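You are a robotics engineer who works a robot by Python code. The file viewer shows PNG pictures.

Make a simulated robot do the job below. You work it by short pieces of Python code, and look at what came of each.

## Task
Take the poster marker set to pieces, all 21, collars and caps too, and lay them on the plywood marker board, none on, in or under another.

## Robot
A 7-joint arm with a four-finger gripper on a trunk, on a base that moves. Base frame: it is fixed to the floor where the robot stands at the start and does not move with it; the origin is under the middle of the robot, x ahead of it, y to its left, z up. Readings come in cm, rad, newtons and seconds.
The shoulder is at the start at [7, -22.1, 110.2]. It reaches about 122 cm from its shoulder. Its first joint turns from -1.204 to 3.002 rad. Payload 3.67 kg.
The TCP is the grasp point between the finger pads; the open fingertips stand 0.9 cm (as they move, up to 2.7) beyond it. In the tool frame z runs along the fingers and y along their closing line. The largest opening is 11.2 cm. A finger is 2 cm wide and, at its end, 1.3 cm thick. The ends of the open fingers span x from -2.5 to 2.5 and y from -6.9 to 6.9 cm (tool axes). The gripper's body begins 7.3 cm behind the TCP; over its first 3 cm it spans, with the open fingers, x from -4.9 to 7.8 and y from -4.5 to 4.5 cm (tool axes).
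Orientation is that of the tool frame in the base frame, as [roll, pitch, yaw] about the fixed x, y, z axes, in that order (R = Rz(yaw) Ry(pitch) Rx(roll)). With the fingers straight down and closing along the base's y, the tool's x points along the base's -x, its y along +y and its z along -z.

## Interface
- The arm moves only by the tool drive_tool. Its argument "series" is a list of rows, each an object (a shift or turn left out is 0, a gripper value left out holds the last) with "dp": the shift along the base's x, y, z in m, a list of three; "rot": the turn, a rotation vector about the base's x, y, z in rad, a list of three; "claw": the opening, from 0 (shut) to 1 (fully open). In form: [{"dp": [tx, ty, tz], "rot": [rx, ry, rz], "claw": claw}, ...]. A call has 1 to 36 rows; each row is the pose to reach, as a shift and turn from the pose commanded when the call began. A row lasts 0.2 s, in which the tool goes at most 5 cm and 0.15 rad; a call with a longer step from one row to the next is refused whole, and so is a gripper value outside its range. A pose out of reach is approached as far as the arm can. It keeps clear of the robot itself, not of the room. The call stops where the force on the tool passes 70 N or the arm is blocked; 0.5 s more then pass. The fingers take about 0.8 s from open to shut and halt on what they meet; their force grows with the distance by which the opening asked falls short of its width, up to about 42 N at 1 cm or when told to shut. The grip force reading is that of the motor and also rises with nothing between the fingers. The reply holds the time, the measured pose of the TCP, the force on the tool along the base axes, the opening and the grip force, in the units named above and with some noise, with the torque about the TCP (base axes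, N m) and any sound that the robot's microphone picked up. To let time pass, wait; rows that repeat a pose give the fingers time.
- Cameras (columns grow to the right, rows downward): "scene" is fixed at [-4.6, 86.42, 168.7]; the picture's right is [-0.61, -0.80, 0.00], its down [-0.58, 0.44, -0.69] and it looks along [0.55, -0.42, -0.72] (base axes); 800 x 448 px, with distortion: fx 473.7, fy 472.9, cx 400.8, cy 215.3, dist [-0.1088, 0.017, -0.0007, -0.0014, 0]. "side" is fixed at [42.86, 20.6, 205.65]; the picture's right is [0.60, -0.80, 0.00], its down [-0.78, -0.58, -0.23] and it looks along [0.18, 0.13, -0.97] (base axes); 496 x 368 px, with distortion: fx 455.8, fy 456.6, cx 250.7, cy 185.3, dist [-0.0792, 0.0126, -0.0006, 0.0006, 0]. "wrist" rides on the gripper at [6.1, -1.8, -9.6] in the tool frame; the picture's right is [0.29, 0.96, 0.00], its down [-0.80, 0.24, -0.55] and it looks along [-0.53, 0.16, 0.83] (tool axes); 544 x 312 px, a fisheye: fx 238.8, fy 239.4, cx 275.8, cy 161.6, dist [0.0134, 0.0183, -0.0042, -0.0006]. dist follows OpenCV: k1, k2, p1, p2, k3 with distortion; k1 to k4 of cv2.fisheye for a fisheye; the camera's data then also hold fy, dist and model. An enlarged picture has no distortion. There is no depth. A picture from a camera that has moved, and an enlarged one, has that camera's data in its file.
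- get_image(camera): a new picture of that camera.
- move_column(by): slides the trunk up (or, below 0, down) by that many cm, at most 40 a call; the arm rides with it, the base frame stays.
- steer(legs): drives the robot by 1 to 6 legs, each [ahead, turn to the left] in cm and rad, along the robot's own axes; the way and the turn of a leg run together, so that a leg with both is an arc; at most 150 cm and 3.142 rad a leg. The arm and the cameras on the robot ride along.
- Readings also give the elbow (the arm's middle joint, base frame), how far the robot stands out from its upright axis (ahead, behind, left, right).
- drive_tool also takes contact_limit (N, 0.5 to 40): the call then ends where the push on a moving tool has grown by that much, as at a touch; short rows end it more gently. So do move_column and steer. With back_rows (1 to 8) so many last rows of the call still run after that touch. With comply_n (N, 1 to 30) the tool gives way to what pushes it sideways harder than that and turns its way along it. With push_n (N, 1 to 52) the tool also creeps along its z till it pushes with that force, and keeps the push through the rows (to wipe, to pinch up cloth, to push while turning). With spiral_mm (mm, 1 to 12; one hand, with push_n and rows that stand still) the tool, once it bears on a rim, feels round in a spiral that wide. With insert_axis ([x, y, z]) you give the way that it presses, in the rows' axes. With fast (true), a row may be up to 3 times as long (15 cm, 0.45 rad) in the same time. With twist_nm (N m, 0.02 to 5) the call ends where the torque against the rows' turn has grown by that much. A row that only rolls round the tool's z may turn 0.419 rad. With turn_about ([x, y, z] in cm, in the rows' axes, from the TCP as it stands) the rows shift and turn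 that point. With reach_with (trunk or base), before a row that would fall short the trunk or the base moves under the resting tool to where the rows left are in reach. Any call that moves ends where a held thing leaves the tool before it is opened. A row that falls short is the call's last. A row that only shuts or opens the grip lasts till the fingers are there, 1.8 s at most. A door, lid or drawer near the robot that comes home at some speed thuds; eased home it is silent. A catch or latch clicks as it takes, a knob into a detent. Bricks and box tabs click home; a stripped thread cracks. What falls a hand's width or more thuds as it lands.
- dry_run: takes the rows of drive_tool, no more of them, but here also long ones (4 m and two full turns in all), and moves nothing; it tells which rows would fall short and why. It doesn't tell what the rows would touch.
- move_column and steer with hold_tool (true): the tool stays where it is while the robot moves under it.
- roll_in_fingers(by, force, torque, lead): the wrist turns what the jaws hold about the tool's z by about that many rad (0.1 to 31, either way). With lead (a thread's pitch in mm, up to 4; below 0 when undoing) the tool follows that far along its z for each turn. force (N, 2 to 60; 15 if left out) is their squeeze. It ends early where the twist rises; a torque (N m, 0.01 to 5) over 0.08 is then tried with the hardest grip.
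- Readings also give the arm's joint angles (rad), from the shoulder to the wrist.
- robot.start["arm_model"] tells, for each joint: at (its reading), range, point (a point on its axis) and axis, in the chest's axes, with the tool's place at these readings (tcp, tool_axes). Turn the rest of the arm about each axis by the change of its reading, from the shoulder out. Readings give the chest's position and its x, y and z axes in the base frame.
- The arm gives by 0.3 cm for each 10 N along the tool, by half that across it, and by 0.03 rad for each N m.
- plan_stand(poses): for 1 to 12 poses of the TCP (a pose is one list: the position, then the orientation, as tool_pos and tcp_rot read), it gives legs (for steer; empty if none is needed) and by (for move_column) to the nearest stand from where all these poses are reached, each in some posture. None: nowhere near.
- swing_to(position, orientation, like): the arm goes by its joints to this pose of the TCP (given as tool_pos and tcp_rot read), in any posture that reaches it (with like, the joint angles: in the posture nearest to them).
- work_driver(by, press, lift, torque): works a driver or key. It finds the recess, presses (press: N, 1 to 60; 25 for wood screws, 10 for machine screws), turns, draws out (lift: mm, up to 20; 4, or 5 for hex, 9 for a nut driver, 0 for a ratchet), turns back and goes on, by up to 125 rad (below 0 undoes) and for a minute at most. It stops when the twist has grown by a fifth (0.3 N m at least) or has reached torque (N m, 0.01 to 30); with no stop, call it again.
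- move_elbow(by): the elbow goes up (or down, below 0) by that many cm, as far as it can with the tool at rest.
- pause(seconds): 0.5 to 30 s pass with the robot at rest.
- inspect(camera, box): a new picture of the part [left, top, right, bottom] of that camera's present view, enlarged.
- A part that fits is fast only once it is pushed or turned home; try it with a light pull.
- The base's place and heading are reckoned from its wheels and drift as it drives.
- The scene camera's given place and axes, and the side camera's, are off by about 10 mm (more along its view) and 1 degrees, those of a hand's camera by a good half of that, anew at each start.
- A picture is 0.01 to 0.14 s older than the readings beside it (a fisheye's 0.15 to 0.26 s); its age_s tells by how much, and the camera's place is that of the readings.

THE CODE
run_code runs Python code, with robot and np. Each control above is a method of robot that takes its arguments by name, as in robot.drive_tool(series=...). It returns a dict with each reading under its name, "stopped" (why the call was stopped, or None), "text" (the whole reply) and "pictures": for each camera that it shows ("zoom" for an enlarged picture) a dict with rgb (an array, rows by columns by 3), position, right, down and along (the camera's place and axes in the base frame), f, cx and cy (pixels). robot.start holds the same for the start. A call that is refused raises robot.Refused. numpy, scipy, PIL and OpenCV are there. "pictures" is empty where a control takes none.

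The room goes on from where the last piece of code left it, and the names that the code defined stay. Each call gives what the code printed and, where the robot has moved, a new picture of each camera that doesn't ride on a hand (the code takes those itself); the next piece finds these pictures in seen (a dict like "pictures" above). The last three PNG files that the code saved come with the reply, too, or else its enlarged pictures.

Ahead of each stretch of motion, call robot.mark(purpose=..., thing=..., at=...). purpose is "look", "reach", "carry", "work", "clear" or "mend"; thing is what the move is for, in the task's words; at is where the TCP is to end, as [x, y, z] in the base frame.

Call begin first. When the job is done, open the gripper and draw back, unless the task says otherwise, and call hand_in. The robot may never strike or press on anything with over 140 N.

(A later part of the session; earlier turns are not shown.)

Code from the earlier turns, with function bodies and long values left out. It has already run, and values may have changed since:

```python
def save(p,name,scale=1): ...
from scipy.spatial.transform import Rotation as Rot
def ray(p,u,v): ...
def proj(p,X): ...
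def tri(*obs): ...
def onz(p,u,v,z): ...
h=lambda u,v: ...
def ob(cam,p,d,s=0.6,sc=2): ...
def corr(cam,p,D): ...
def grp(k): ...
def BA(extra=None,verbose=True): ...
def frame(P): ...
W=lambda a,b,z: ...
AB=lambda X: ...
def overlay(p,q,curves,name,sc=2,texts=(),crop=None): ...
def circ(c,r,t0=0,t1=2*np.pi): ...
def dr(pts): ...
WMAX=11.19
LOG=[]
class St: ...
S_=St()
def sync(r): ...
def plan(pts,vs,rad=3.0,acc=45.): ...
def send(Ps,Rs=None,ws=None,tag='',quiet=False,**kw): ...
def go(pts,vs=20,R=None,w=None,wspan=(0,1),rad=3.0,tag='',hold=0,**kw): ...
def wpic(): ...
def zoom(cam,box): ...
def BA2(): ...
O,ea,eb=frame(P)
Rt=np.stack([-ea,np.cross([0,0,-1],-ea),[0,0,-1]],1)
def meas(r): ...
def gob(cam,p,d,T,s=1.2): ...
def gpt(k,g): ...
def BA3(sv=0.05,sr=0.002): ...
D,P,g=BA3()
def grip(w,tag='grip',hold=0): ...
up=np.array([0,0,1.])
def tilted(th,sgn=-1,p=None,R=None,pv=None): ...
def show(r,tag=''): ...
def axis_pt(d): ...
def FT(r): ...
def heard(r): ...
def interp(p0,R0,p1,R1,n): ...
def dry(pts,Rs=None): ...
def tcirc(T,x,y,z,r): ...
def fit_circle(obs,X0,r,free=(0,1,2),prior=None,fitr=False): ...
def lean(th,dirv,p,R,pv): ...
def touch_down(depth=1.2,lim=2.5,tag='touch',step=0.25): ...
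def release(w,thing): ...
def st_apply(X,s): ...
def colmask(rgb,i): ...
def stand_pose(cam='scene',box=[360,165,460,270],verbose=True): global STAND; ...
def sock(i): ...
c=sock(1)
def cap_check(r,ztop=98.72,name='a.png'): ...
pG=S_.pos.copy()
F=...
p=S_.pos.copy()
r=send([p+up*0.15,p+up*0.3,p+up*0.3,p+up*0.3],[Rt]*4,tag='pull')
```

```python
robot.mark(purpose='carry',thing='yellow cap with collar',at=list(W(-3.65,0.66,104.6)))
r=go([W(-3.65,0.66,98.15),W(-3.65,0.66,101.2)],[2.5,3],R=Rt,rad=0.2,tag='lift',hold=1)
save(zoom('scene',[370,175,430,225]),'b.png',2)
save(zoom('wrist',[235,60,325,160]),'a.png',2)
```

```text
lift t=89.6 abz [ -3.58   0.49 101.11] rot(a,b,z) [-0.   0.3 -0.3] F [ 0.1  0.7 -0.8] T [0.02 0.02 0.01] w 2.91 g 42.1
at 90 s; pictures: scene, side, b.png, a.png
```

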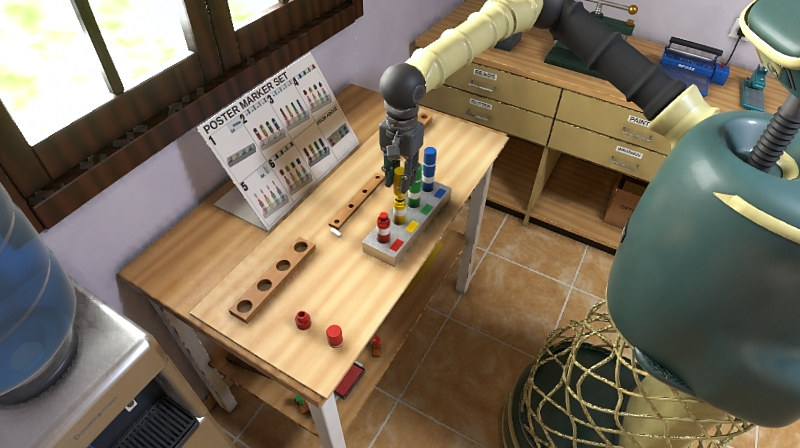

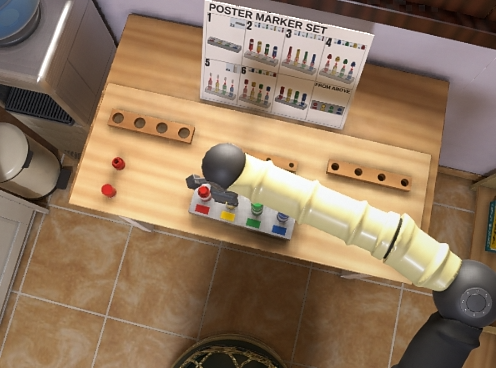

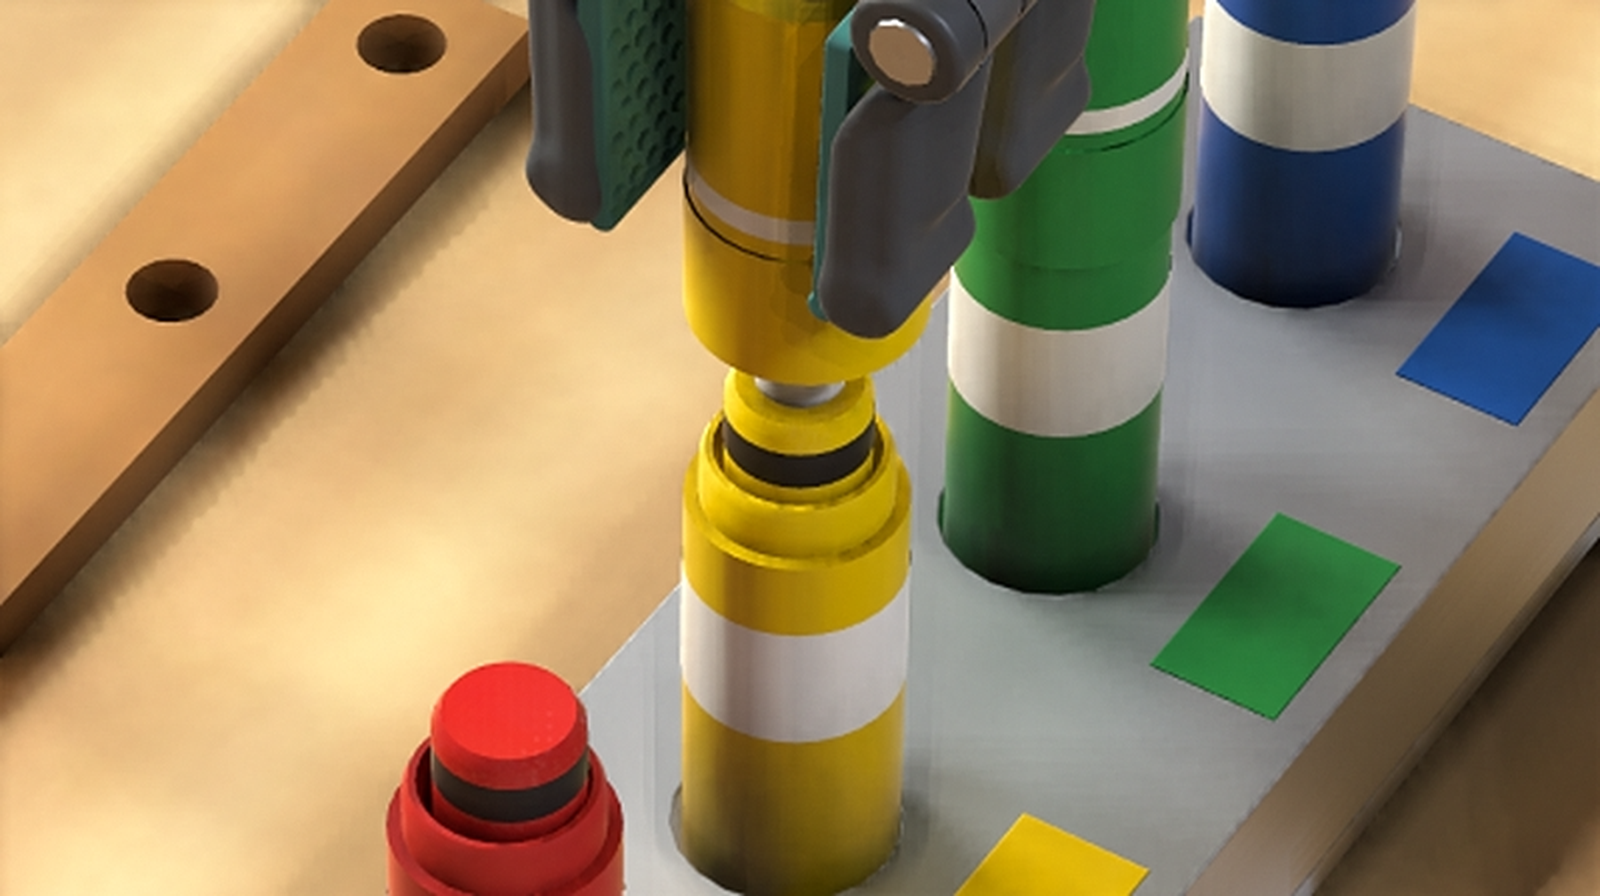

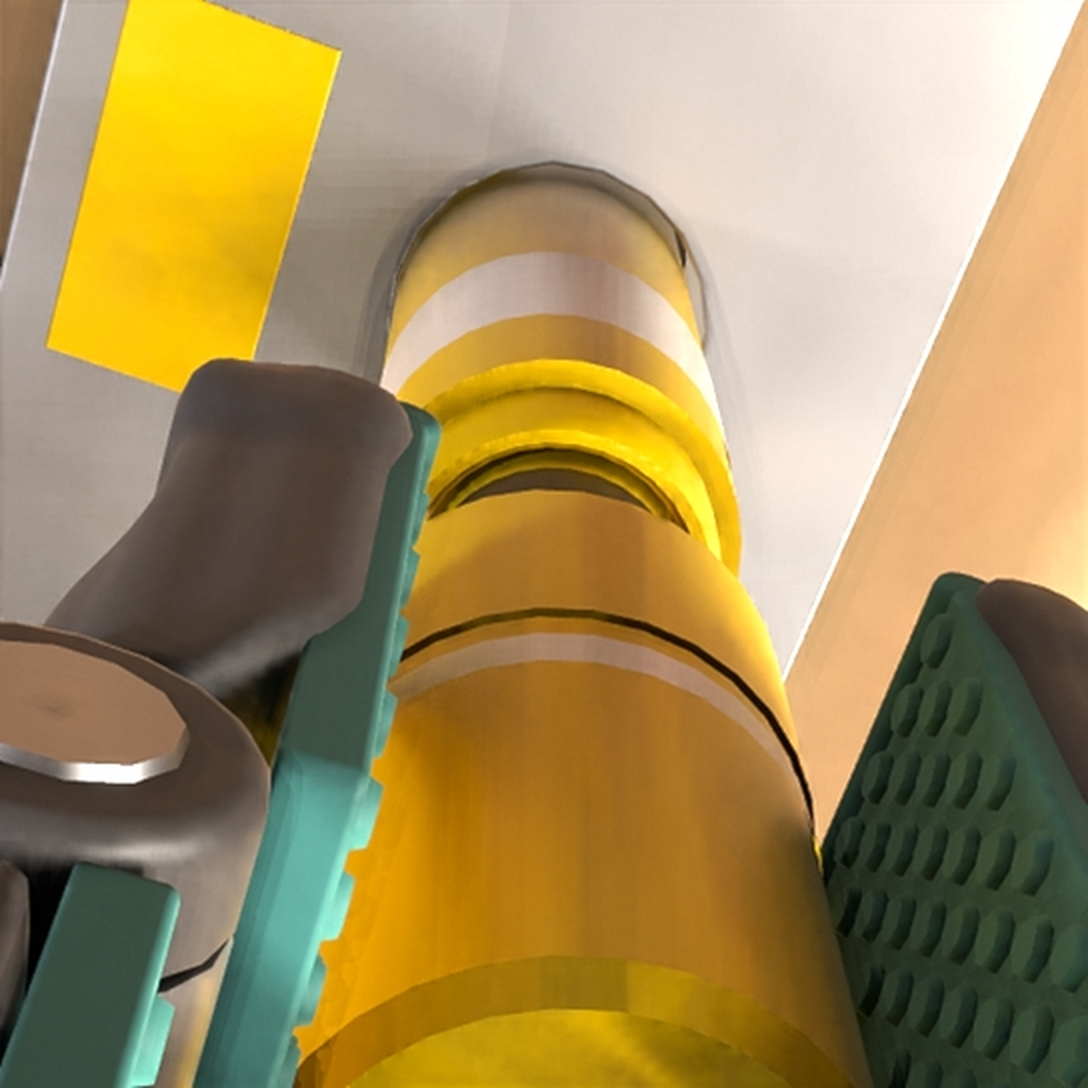

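```python
HOLE=W(-21.42,17.2,0)
robot.mark(purpose='carry',thing='yellow cap with collar, to the rack hole',at=list(HOLE+up*88.3))
p=S_.pos.copy()
r=go([p+up*1.8,p+up*6.0,HOLE+up*99,HOLE+up*90.9],[3,7,20,10],R=Rt,rad=[0,1.5,4],tag='over hole',hold=2)
def hole_check(r,dz,name='a.png'):
    T=meas(r); z=zoom('wrist',[225,20,365,160]); q=corr('wrist',z,D)
    overlay(z,q,[(circ(P['g3'],1.65),(0,255,255)),(circ(P['g2'],1.65),(0,255,255)),(tcirc(T,0,0,dz,1.55),(255,0,255))],name); return z,q,T
z,q,T=hole_check(r,5.5)
save(zoom('scene',[360,175,430,250]),'b.png',2)
```

```text
over hole t=93.5 abz [-21.4   17.22  90.97] rot(a,b,z) [-0.1  0.3 -0.1] F [ 0.1 -0.3 -1. ] T [-0.04  0.03  0.01] w 2.91 g 41.9
at 94 s; pictures: scene, side, a.png, b.png
```

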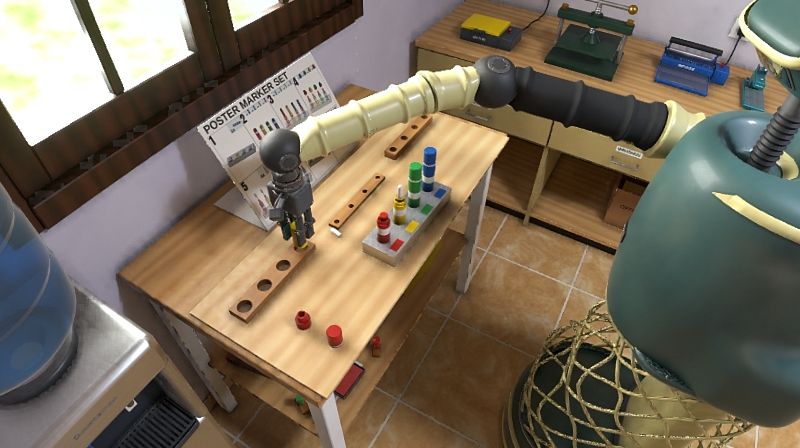

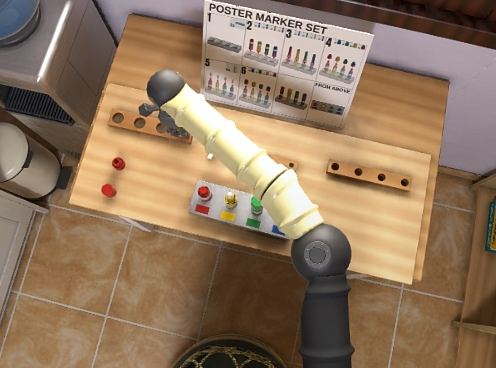

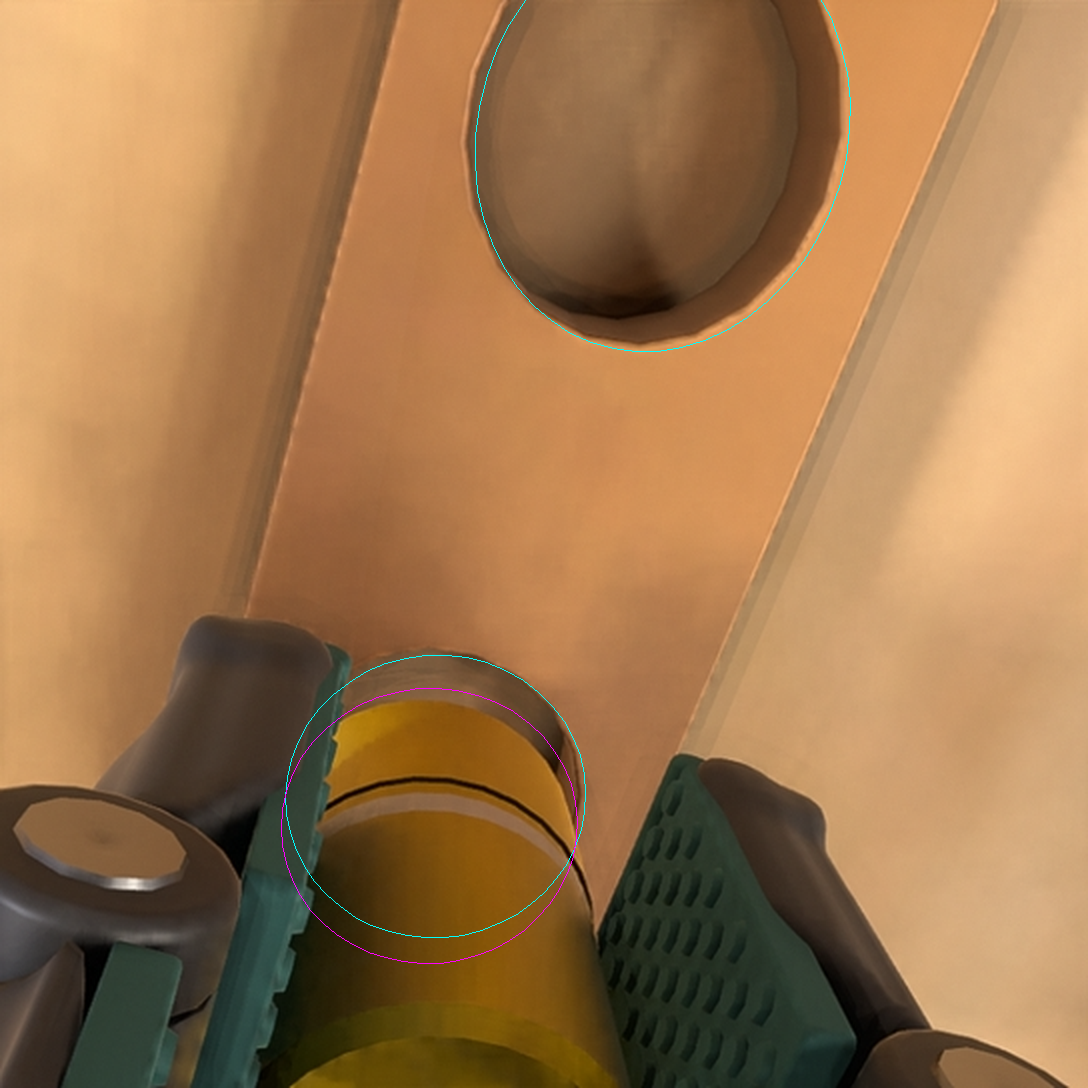

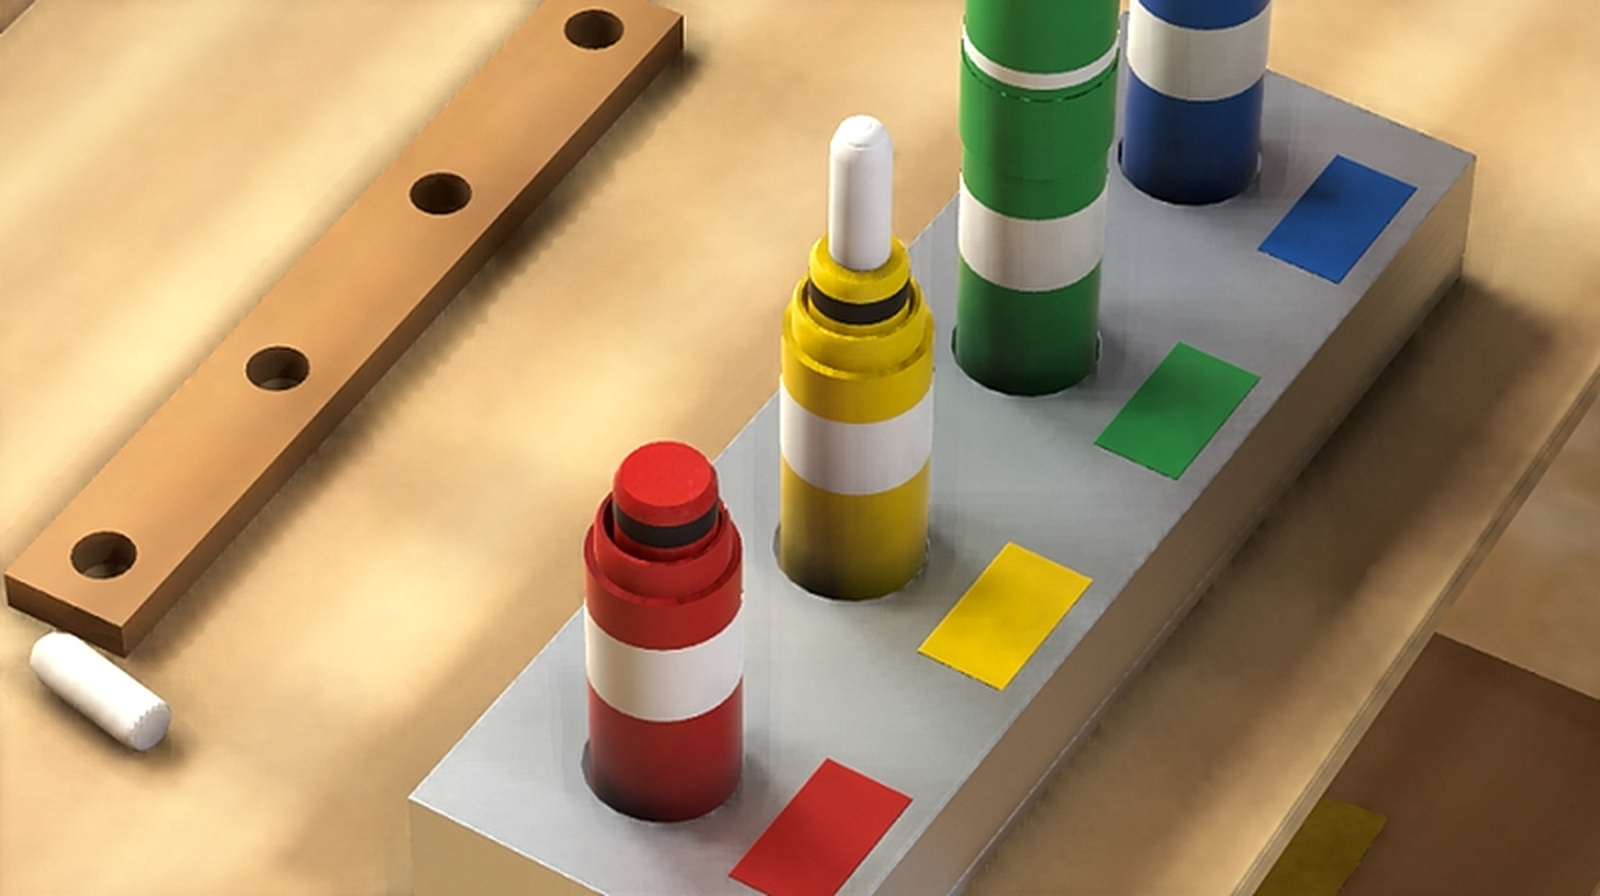

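```python
def insert(shift,zend):
    p=S_.pos+shift
    Ps=[np.r_[p[:2],z] for z in np.arange(S_.pos[2]-0.3,zend,-0.45)]+[np.r_[p[:2],zend]]
    return send(Ps,[Rt]*len(Ps),tag='insert',contact_limit=4)
def wedge_pull(dpiv,th0=10.3):
    pv=axis_pt(dpiv); p0=S_.pos.copy(); R0=S_.R.copy()
    def pose(th):
        p1,R1=lean(th,-eb,p0,R0,pv); return p1+up*0.13*min(1,th/9),R1
    PR=[pose(t) for t in [th0*0.25,th0*0.6,th0*0.88,th0]]
    r=send([x[0] for x in PR],[x[1] for x in PR],tag='lean%.1f'%th0); F,T=FT(r); th=th0
    for k in range(4):
        if heard(r) or T[0]<-0.45 or np.abs(F).max()>14: break
        th+=float(np.clip((0.7+T[0])/0.4,0.6,1.5)); p1,R1=pose(th)
        r=send([p1,p1],[R1]*2,tag='lean%.1f'%th); F,T=FT(r)
    if heard(r): return r
    ax=-meas(r)[1][:,2]; p1=S_.pos.copy()
    r=send([p1+ax*d for d in [0.2,0.4,0.6]],[S_.R]*3,tag='pull'); return r
r=insert(-0.2*ea+0.05*eb,88.2)
if not r['stopped']:
    robot.mark(purpose='work',thing='yellow cap',at=list(S_.pos-0.9*eb+0.6*up))
    r=wedge_pull(4.6)
save(zoom('scene',[270,222,330,265]),'b.png',2)
save(zoom('wrist',[235,60,325,160]),'a.png',2)
```

```text
insert t=95.0 abz [-21.62  17.39  89.75] rot(a,b,z) [-0.1  0.3 -0.3] F [0.6 0.4 1.2] T [-0.02  0.04  0.03] w 2.91 g 41.0 STOP stopped in row 5: the force on the tool changed by as much as was aske
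at 95 s; pictures: scene, side, b.png, a.png
```

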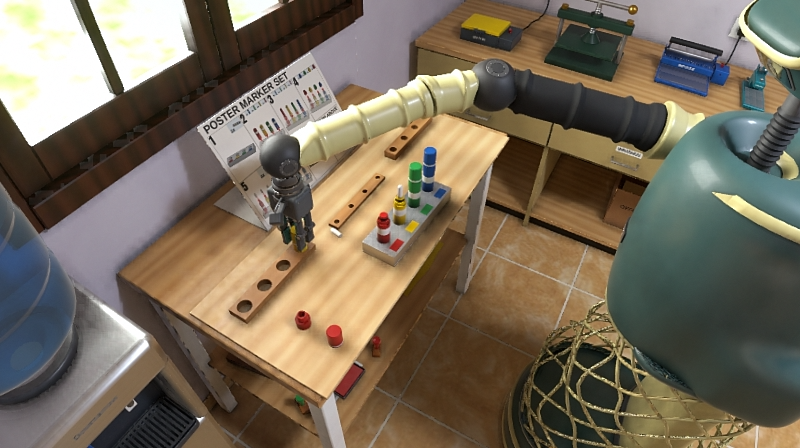

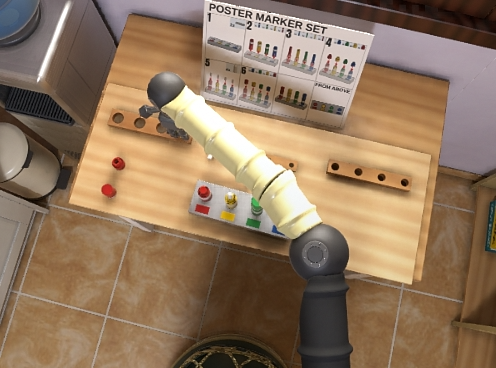

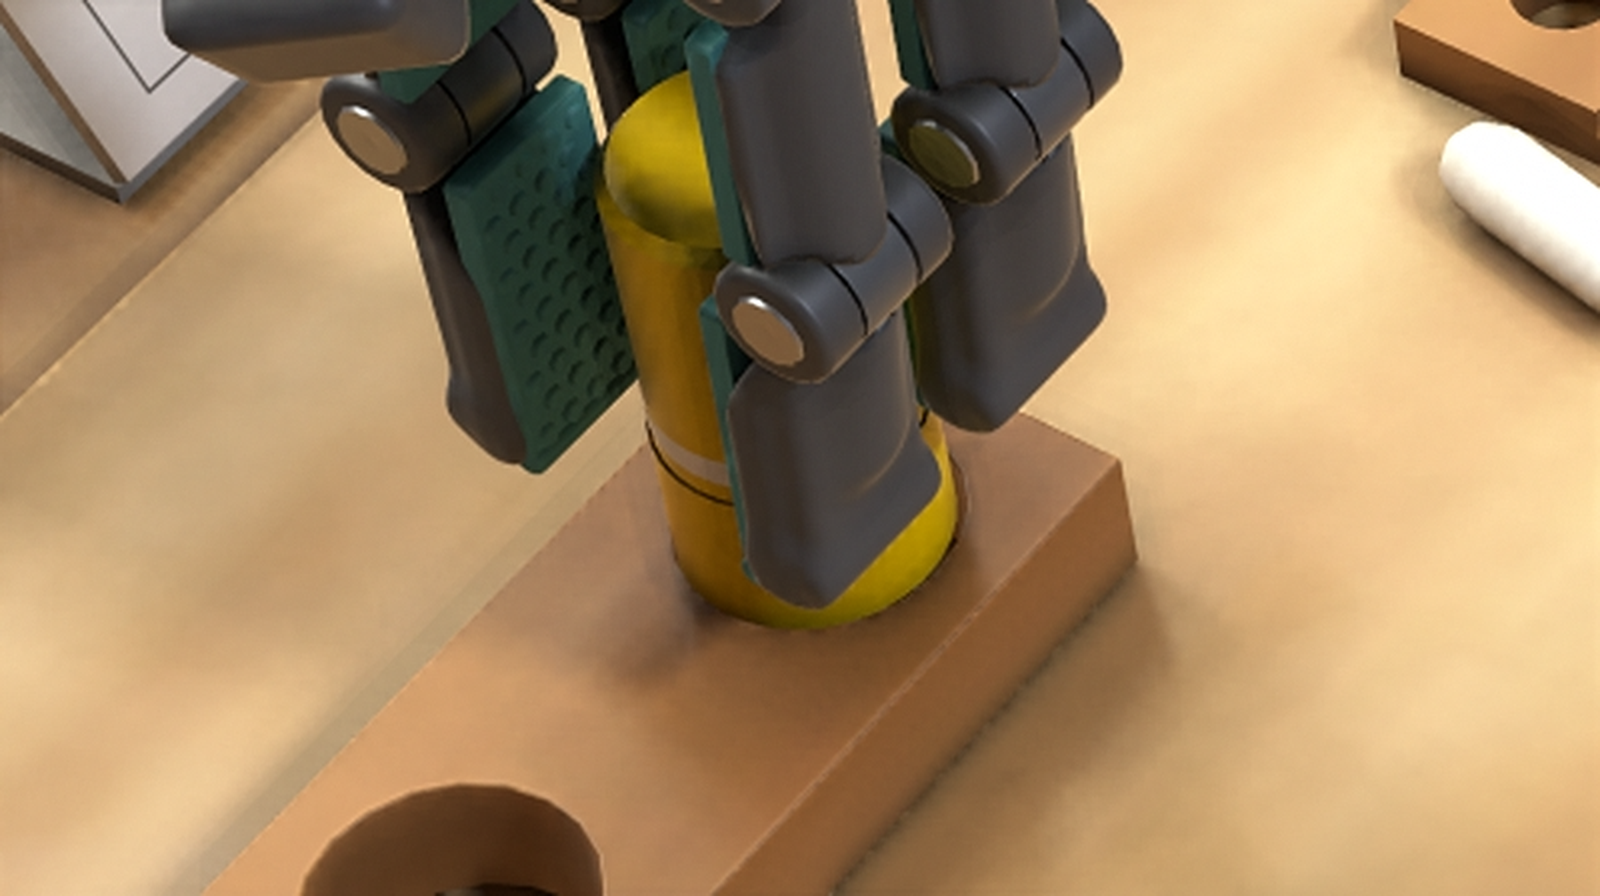

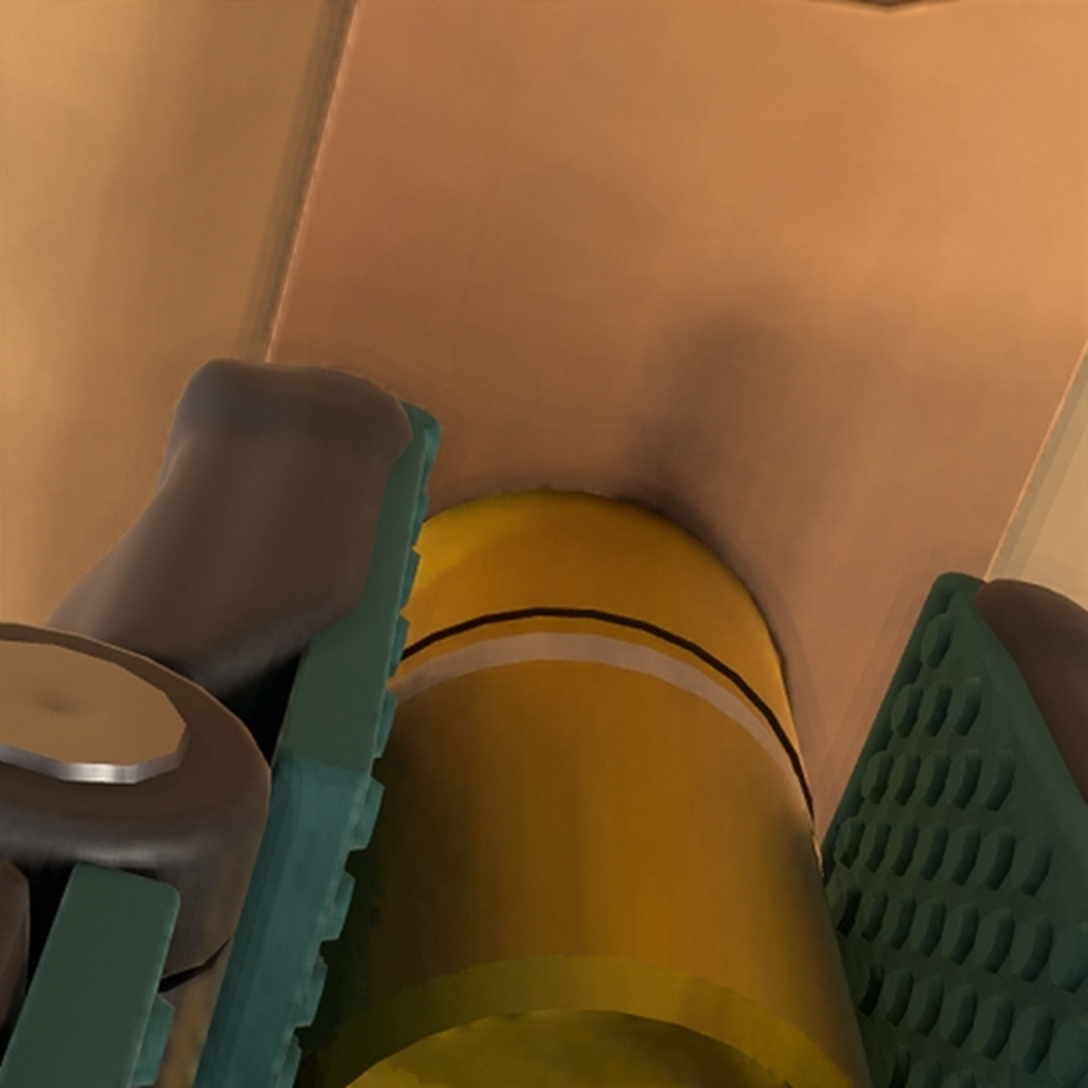

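```python
robot.mark(purpose='carry',thing='yellow cap with collar, into the rack hole',at=list(HOLE+up*88.2))
p=W(-21.43,17.2,0)
Ps=[p+up*z for z in [89.85,89.7,89.45,89.1,88.7,88.35,88.1]]
r=send(Ps,[Rt]*len(Ps),tag='insert',contact_limit=4)
if r['tool_pos'][2]<88.4:
    robot.mark(purpose='work',thing='yellow cap',at=list(S_.pos-0.9*eb+0.6*up))
    r=wedge_pull(4.5)
save(zoom('scene',[270,222,330,265]),'b.png',2)
save(zoom('wrist',[235,60,325,160]),'a.png',2)
```

```text
insert t=96.3 abz [-21.44  16.99  89.81] rot(a,b,z) [ 0.  -0.1  0.3] F [-0.2 -0.6  0.6] T [-0.01  0.03  0.01] w 2.91 g 42.1 STOP stopped in row 4: the force on the tool changed by as much as was aske
at 96 s; pictures: scene, side, b.png, a.png
```

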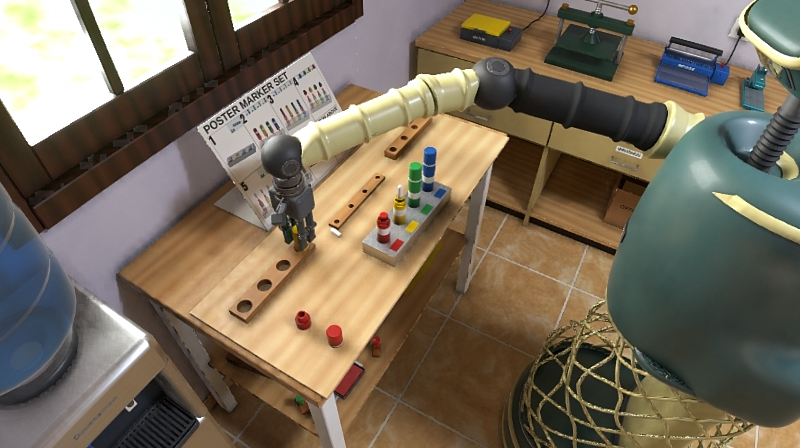

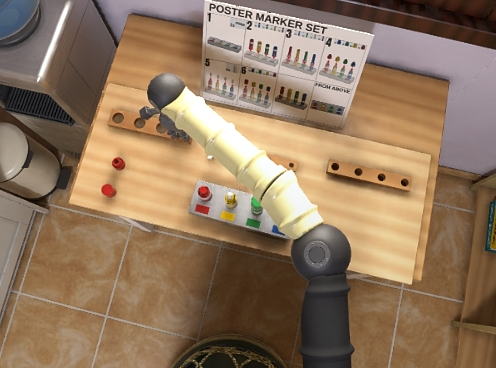

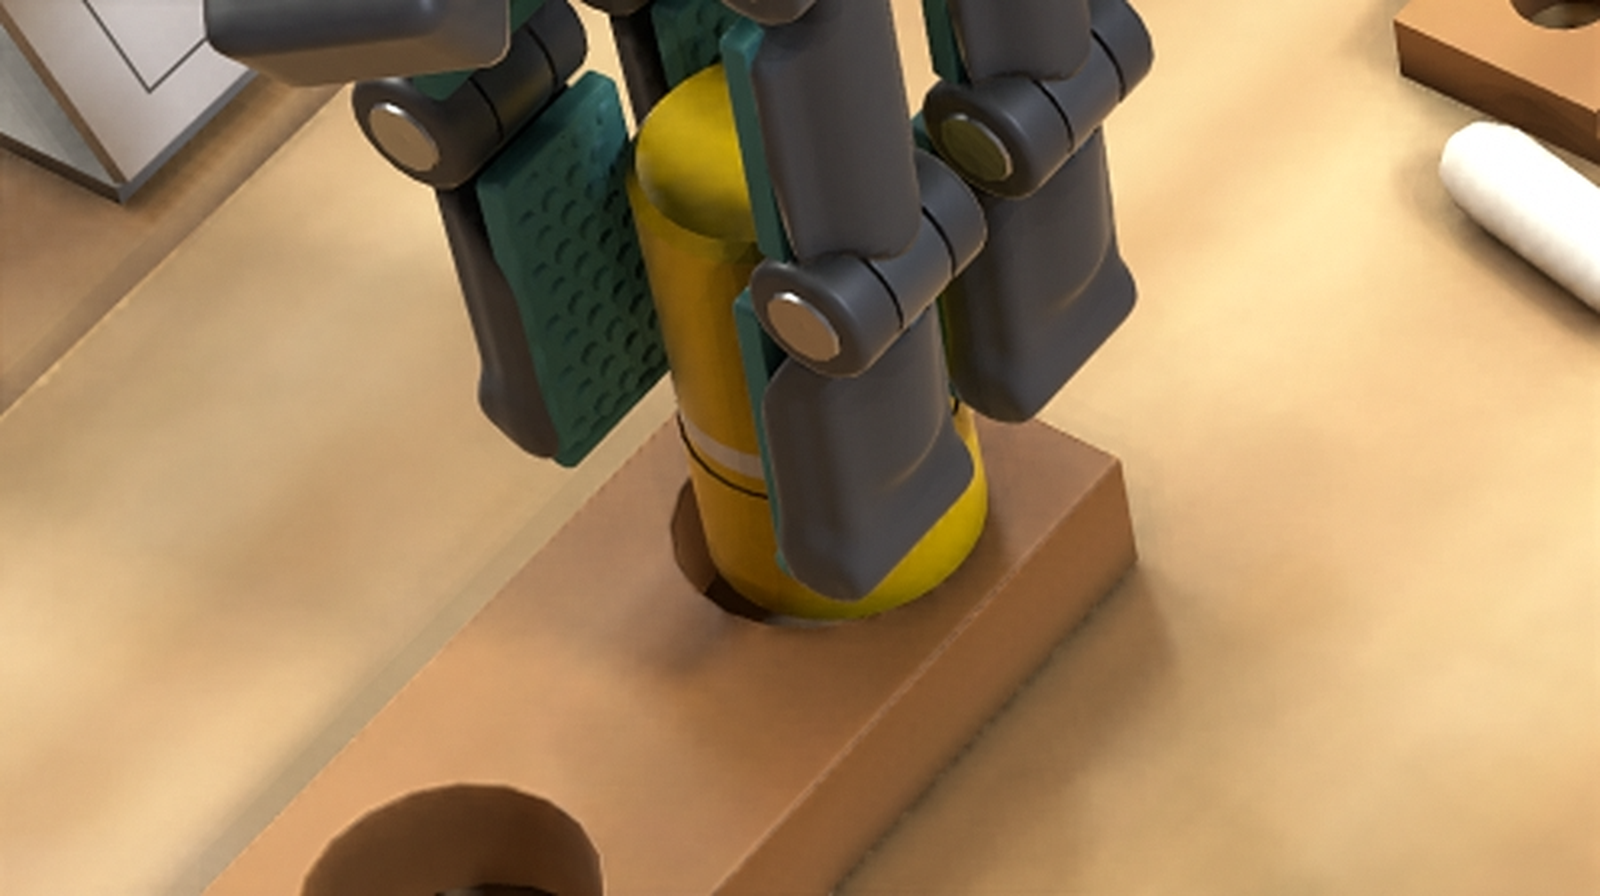

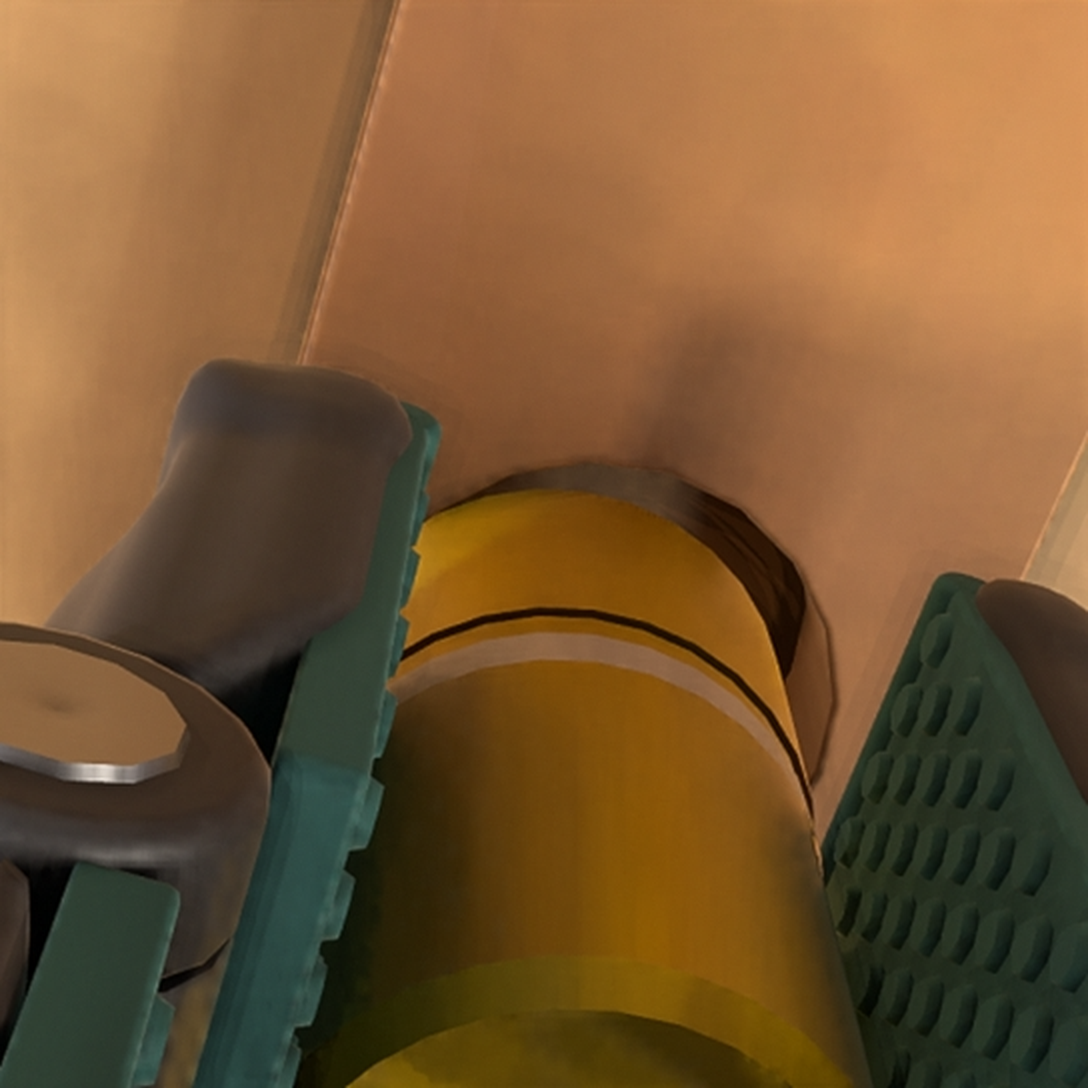

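```python
def send(Ps,Rs=None,ws=None,tag='',quiet=False,**kw):
    rows=[]; p0=S_.pos.copy()
    for i,p in enumerate(Ps):
        row={'dp':[float(x) for x in (p-S_.pos)/100]}
        if Rs is not None: row['rot']=[float(x) for x in Rot.from_matrix(Rs[i]@S_.R.T).as_rotvec()]
        if ws is not None and ws[i] is not None: row['claw']=float(np.clip(ws[i]/WMAX,0,1))
        rows.append(row)
    r=robot.drive_tool(series=rows,**kw); LOG.append((tag,r['text'])); S_.last=r
    if r['stopped'] and 'changed by as much' in r['stopped']:
        k=int(r['stopped'].split('row ')[1].split(':')[0])-1; A=Ps[k-1] if k>0 else p0; B=Ps[k]; d=(B-A)/max(np.linalg.norm(B-A),1e-9)
        S_.pos=A+d*((np.array(r['tool_pos'])-A)@d)
        if Rs is not None: S_.R=Rs[k]
    elif r['stopped'] or kw.get('comply_n') or kw.get('push_n'): sync(r)
    else:
        S_.pos=np.array(Ps[-1])
        if Rs is not None: S_.R=Rs[-1]
    if not quiet: show(r,tag)
    return r
S_.pos=W(-21.43,17.06,89.81); S_.R=Rt
Ps=[W(-21.45,17.09,89.68),W(-21.49,17.14,89.64),W(-21.53,17.19,89.62),W(-21.56,17.23,89.6),W(-21.55,17.21,89.4),W(-21.54,17.2,89.1),W(-21.54,17.2,88.7),W(-21.54,17.2,88.3),W(-21.54,17.2,88.0)]
r=send(Ps,[Rt]*len(Ps),tag='insert',contact_limit=8)
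save(zoom('scene',[270,222,330,265]),'b.png',2)
```

```text
insert t=98.2 abz [-21.5   17.08  89.78] rot(a,b,z) [ 0.1 -0.1  0.3] F [0.1 0.3 1.6] T [-0.05 -0.02 -0.01] w 2.91 g 41.7 STOP stopped in row 7: the force on the tool changed by as much as was aske
at 98 s; pictures: scene, side, b.png
```

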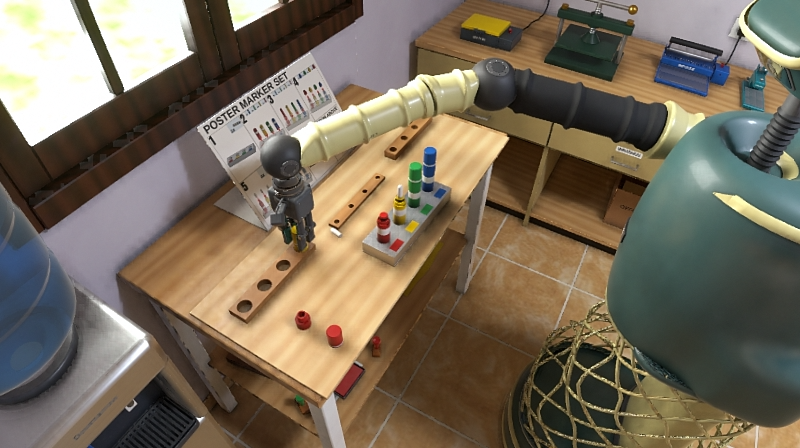

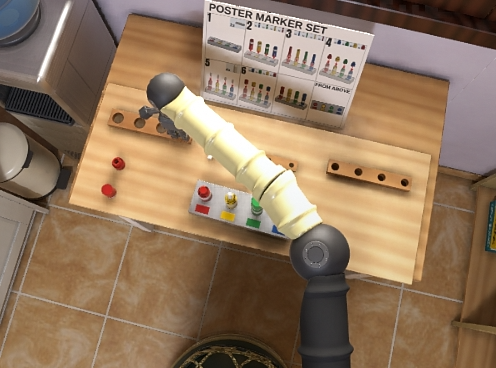

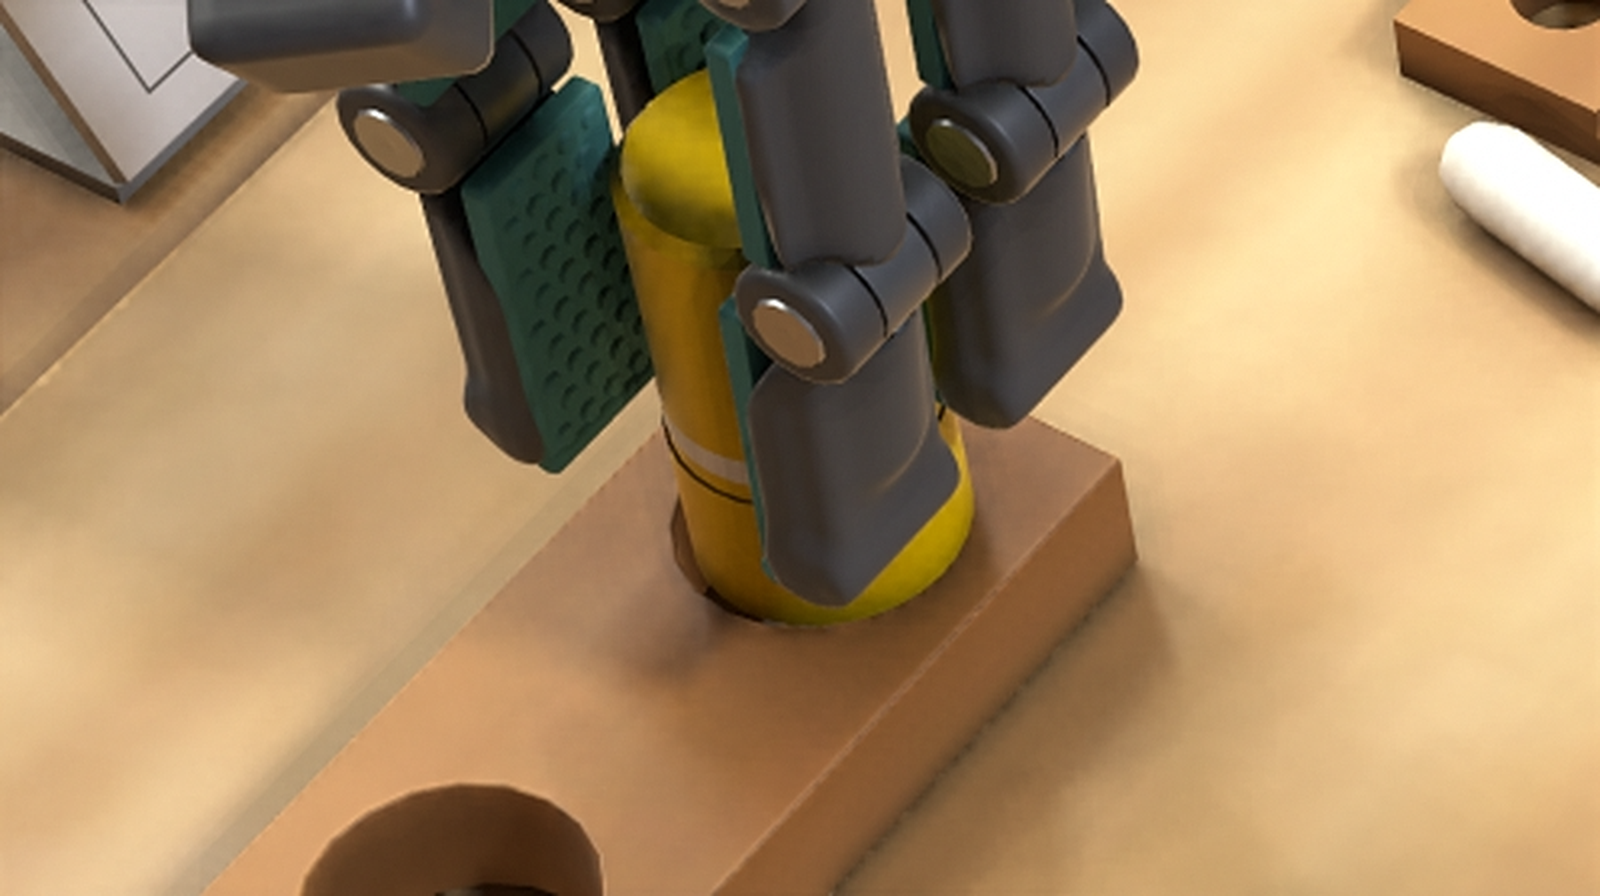

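```python
p=S_.pos-0.03*ea+0.12*eb
r=send([p]*3,[Rt]*3,tag='feel in',push_n=6,spiral_mm=2.5); print(r['text'])
save(zoom('scene',[270,222,330,265]),'b.png',2)
```

```text
feel in t=102.9 abz [-21.57  17.44  88.15] rot(a,b,z) [-0.2 -0.5  0.3] F [ 0.7 -0.4  3.2] T [-0.04  0.05  0.01] w 2.91 g 41.5 STOP stopped in row 3: it sank and bears again, or is held from two sides;  ['the tool went since the first touch: [0.12, 0.13, -1.76]']
time: 102.9
tool_pos: [66.19, 61.49, 88.15]
tcp_rot: [-3.138, 0.008, 1.984]
contact_force: [-0.9, 0.6, 1.3]
mean force: [-0.08, -0.78, 3.21]
wrist_torque: [0.03, 0.06, 0.01]
gripper_width: 2.91
grip_force: 41.5
joint angles: [1.695, -0.182, 1.312, 0.864, 1.848, 1.449, -0.552]
elbow: [56.15, 14.91, 115.57]
joints allow a turn about the tool's z of: [3.665, -2.443]
the tool went since the first touch: [0.12, 0.13, -1.76]
trunk travel left (down, up): [-54.9, 29.1]
robot x, y, heading: [0.13, 0.25, 0.42]
stands out: [91.4, 28.0, 38.0, 30.0]
chest position: [-0.06, -0.01, 110.03]
chest axes: [[0.9129, 0.4082, -0.0001], [-0.4082, 0.9129, 0.0001], [0.0001, 0.0, 1.0]]
stopped in row 3: it sank and bears again, or is held from two sides; the commanded pose is now the measured one
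at 103 s; pictures: scene, side, b.png
```

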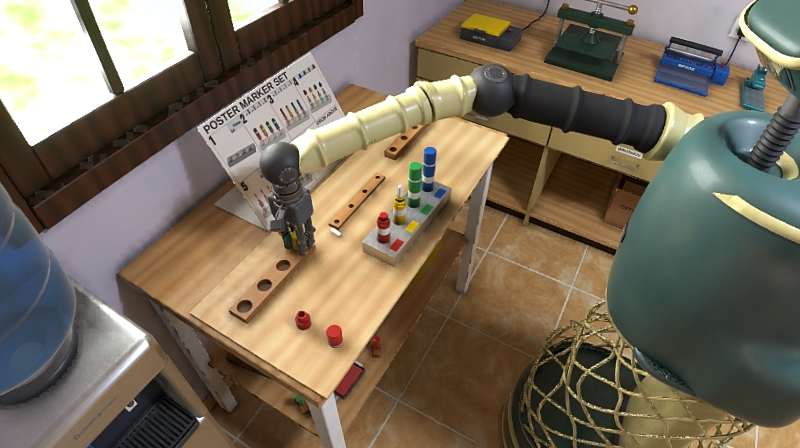

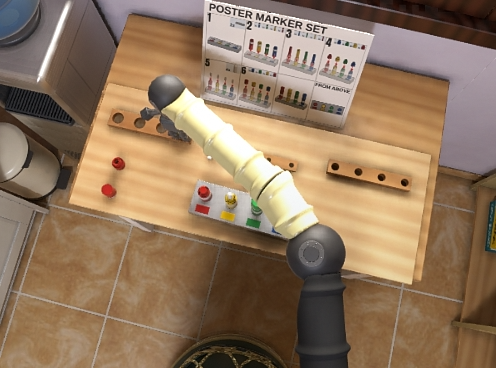

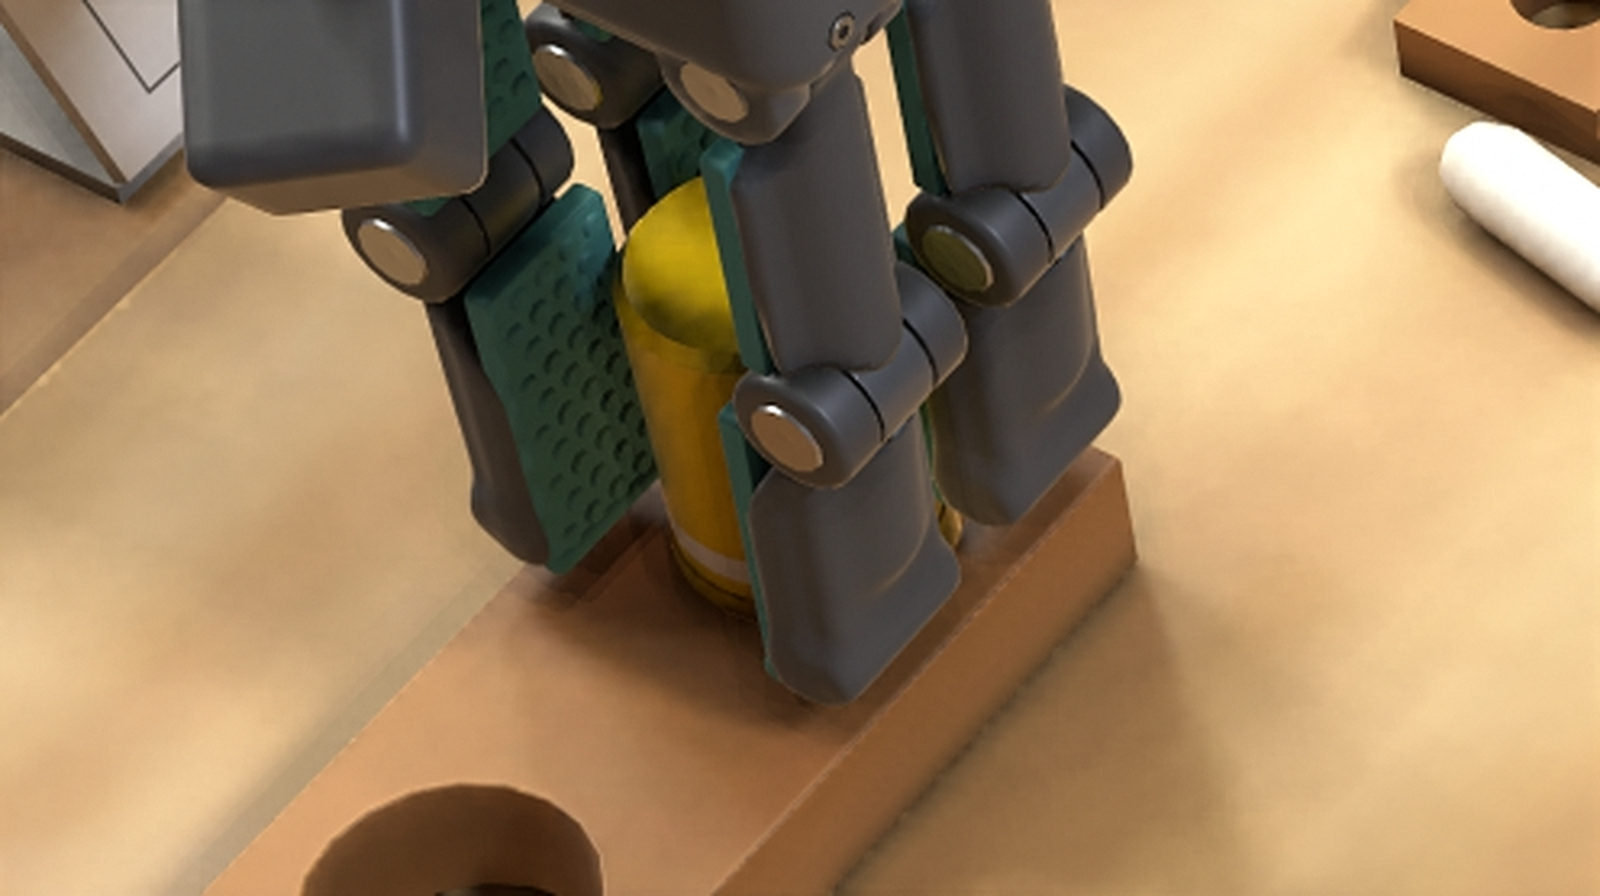

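```python
def wedge_pull(dpiv,th0=10.3,dz=0.2):
    p0=W(-21.5,17.3,S_.pos[2]); R0=Rt; pv=p0-up*dpiv; e0=S_.pos-p0
    def pose(th):
        p1,R1=lean(th,-eb,p0,R0,pv); f=min(1,th/8); return p1+up*dz*f+e0*(1-f),R1
    PR=[pose(t) for t in [th0*0.25,th0*0.6,th0*0.88,th0]]
    r=send([x[0] for x in PR],[x[1] for x in PR],tag='lean%.1f'%th0); F,T=FT(r); th=th0
    for k in range(4):
        if heard(r) or T[0]<-0.45 or np.abs(F).max()>14: break
        th+=float(np.clip((0.7+T[0])/0.4,0.6,1.5)); p1,R1=pose(th)
        r=send([p1,p1],[R1]*2,tag='lean%.1f'%th); F,T=FT(r)
    if heard(r): return r
    ax=-meas(r)[1][:,2]; p1=S_.pos.copy()
    r=send([p1+ax*d for d in [0.2,0.4,0.6]],[S_.R]*3,tag='pull'); return r
robot.mark(purpose='work',thing='yellow cap',at=list(S_.pos-0.9*eb+0.6*up))
r=wedge_pull(4.5)
save(zoom('scene',[270,222,330,265]),'b.png',2)
save(zoom('wrist',[235,60,325,160]),'a.png',2)
```

```text
lean10.3 t=103.9 abz [-21.5   16.42  88.15] rot(a,b,z) [9.9 0.3 0.1] F [-2.9  1.   1. ] T [-0.2   0.14  0.02] w 2.91 g 42.0  
lean11.5 t=104.4 abz [-21.56  16.49  88.15] rot(a,b,z) [11.   0.1  0. ] F [-0.4  3.1  2.2] T [-0.27  0.04  0.02] w 2.91 g 42.0  
lean12.6 t=105.1 abz [-21.61  16.39  88.26] rot(a,b,z) [12.2  0.4  0.1] F [0.5 3.2 2.7] T [-0.37 -0.02  0.08] w 2.91 g 41.9  
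lean13.5 t=105.7 abz [-21.61  16.35  88.28] rot(a,b,z) [12.8  0.4  0.3] F [0.2 4.9 3.3] T [-0.33  0.02  0.03] w 2.91 g 41.4  
lean14.4 t=106.3 abz [-21.47  16.36  88.24] rot(a,b,z) [13.6  0.6  0.3] F [0.9 4.8 4.9] T [-0.42 -0.04  0.05] w 2.91 g 41.9  
pull t=107.1 abz [-21.39  16.19  88.38] rot(a,b,z) [13.8  0.5  0.2] F [-3.  10.8 -2.9] T [-0.2   0.04  0.03] w 2.91 g 42.1
at 107 s; pictures: scene, side, b.png, a.png
```

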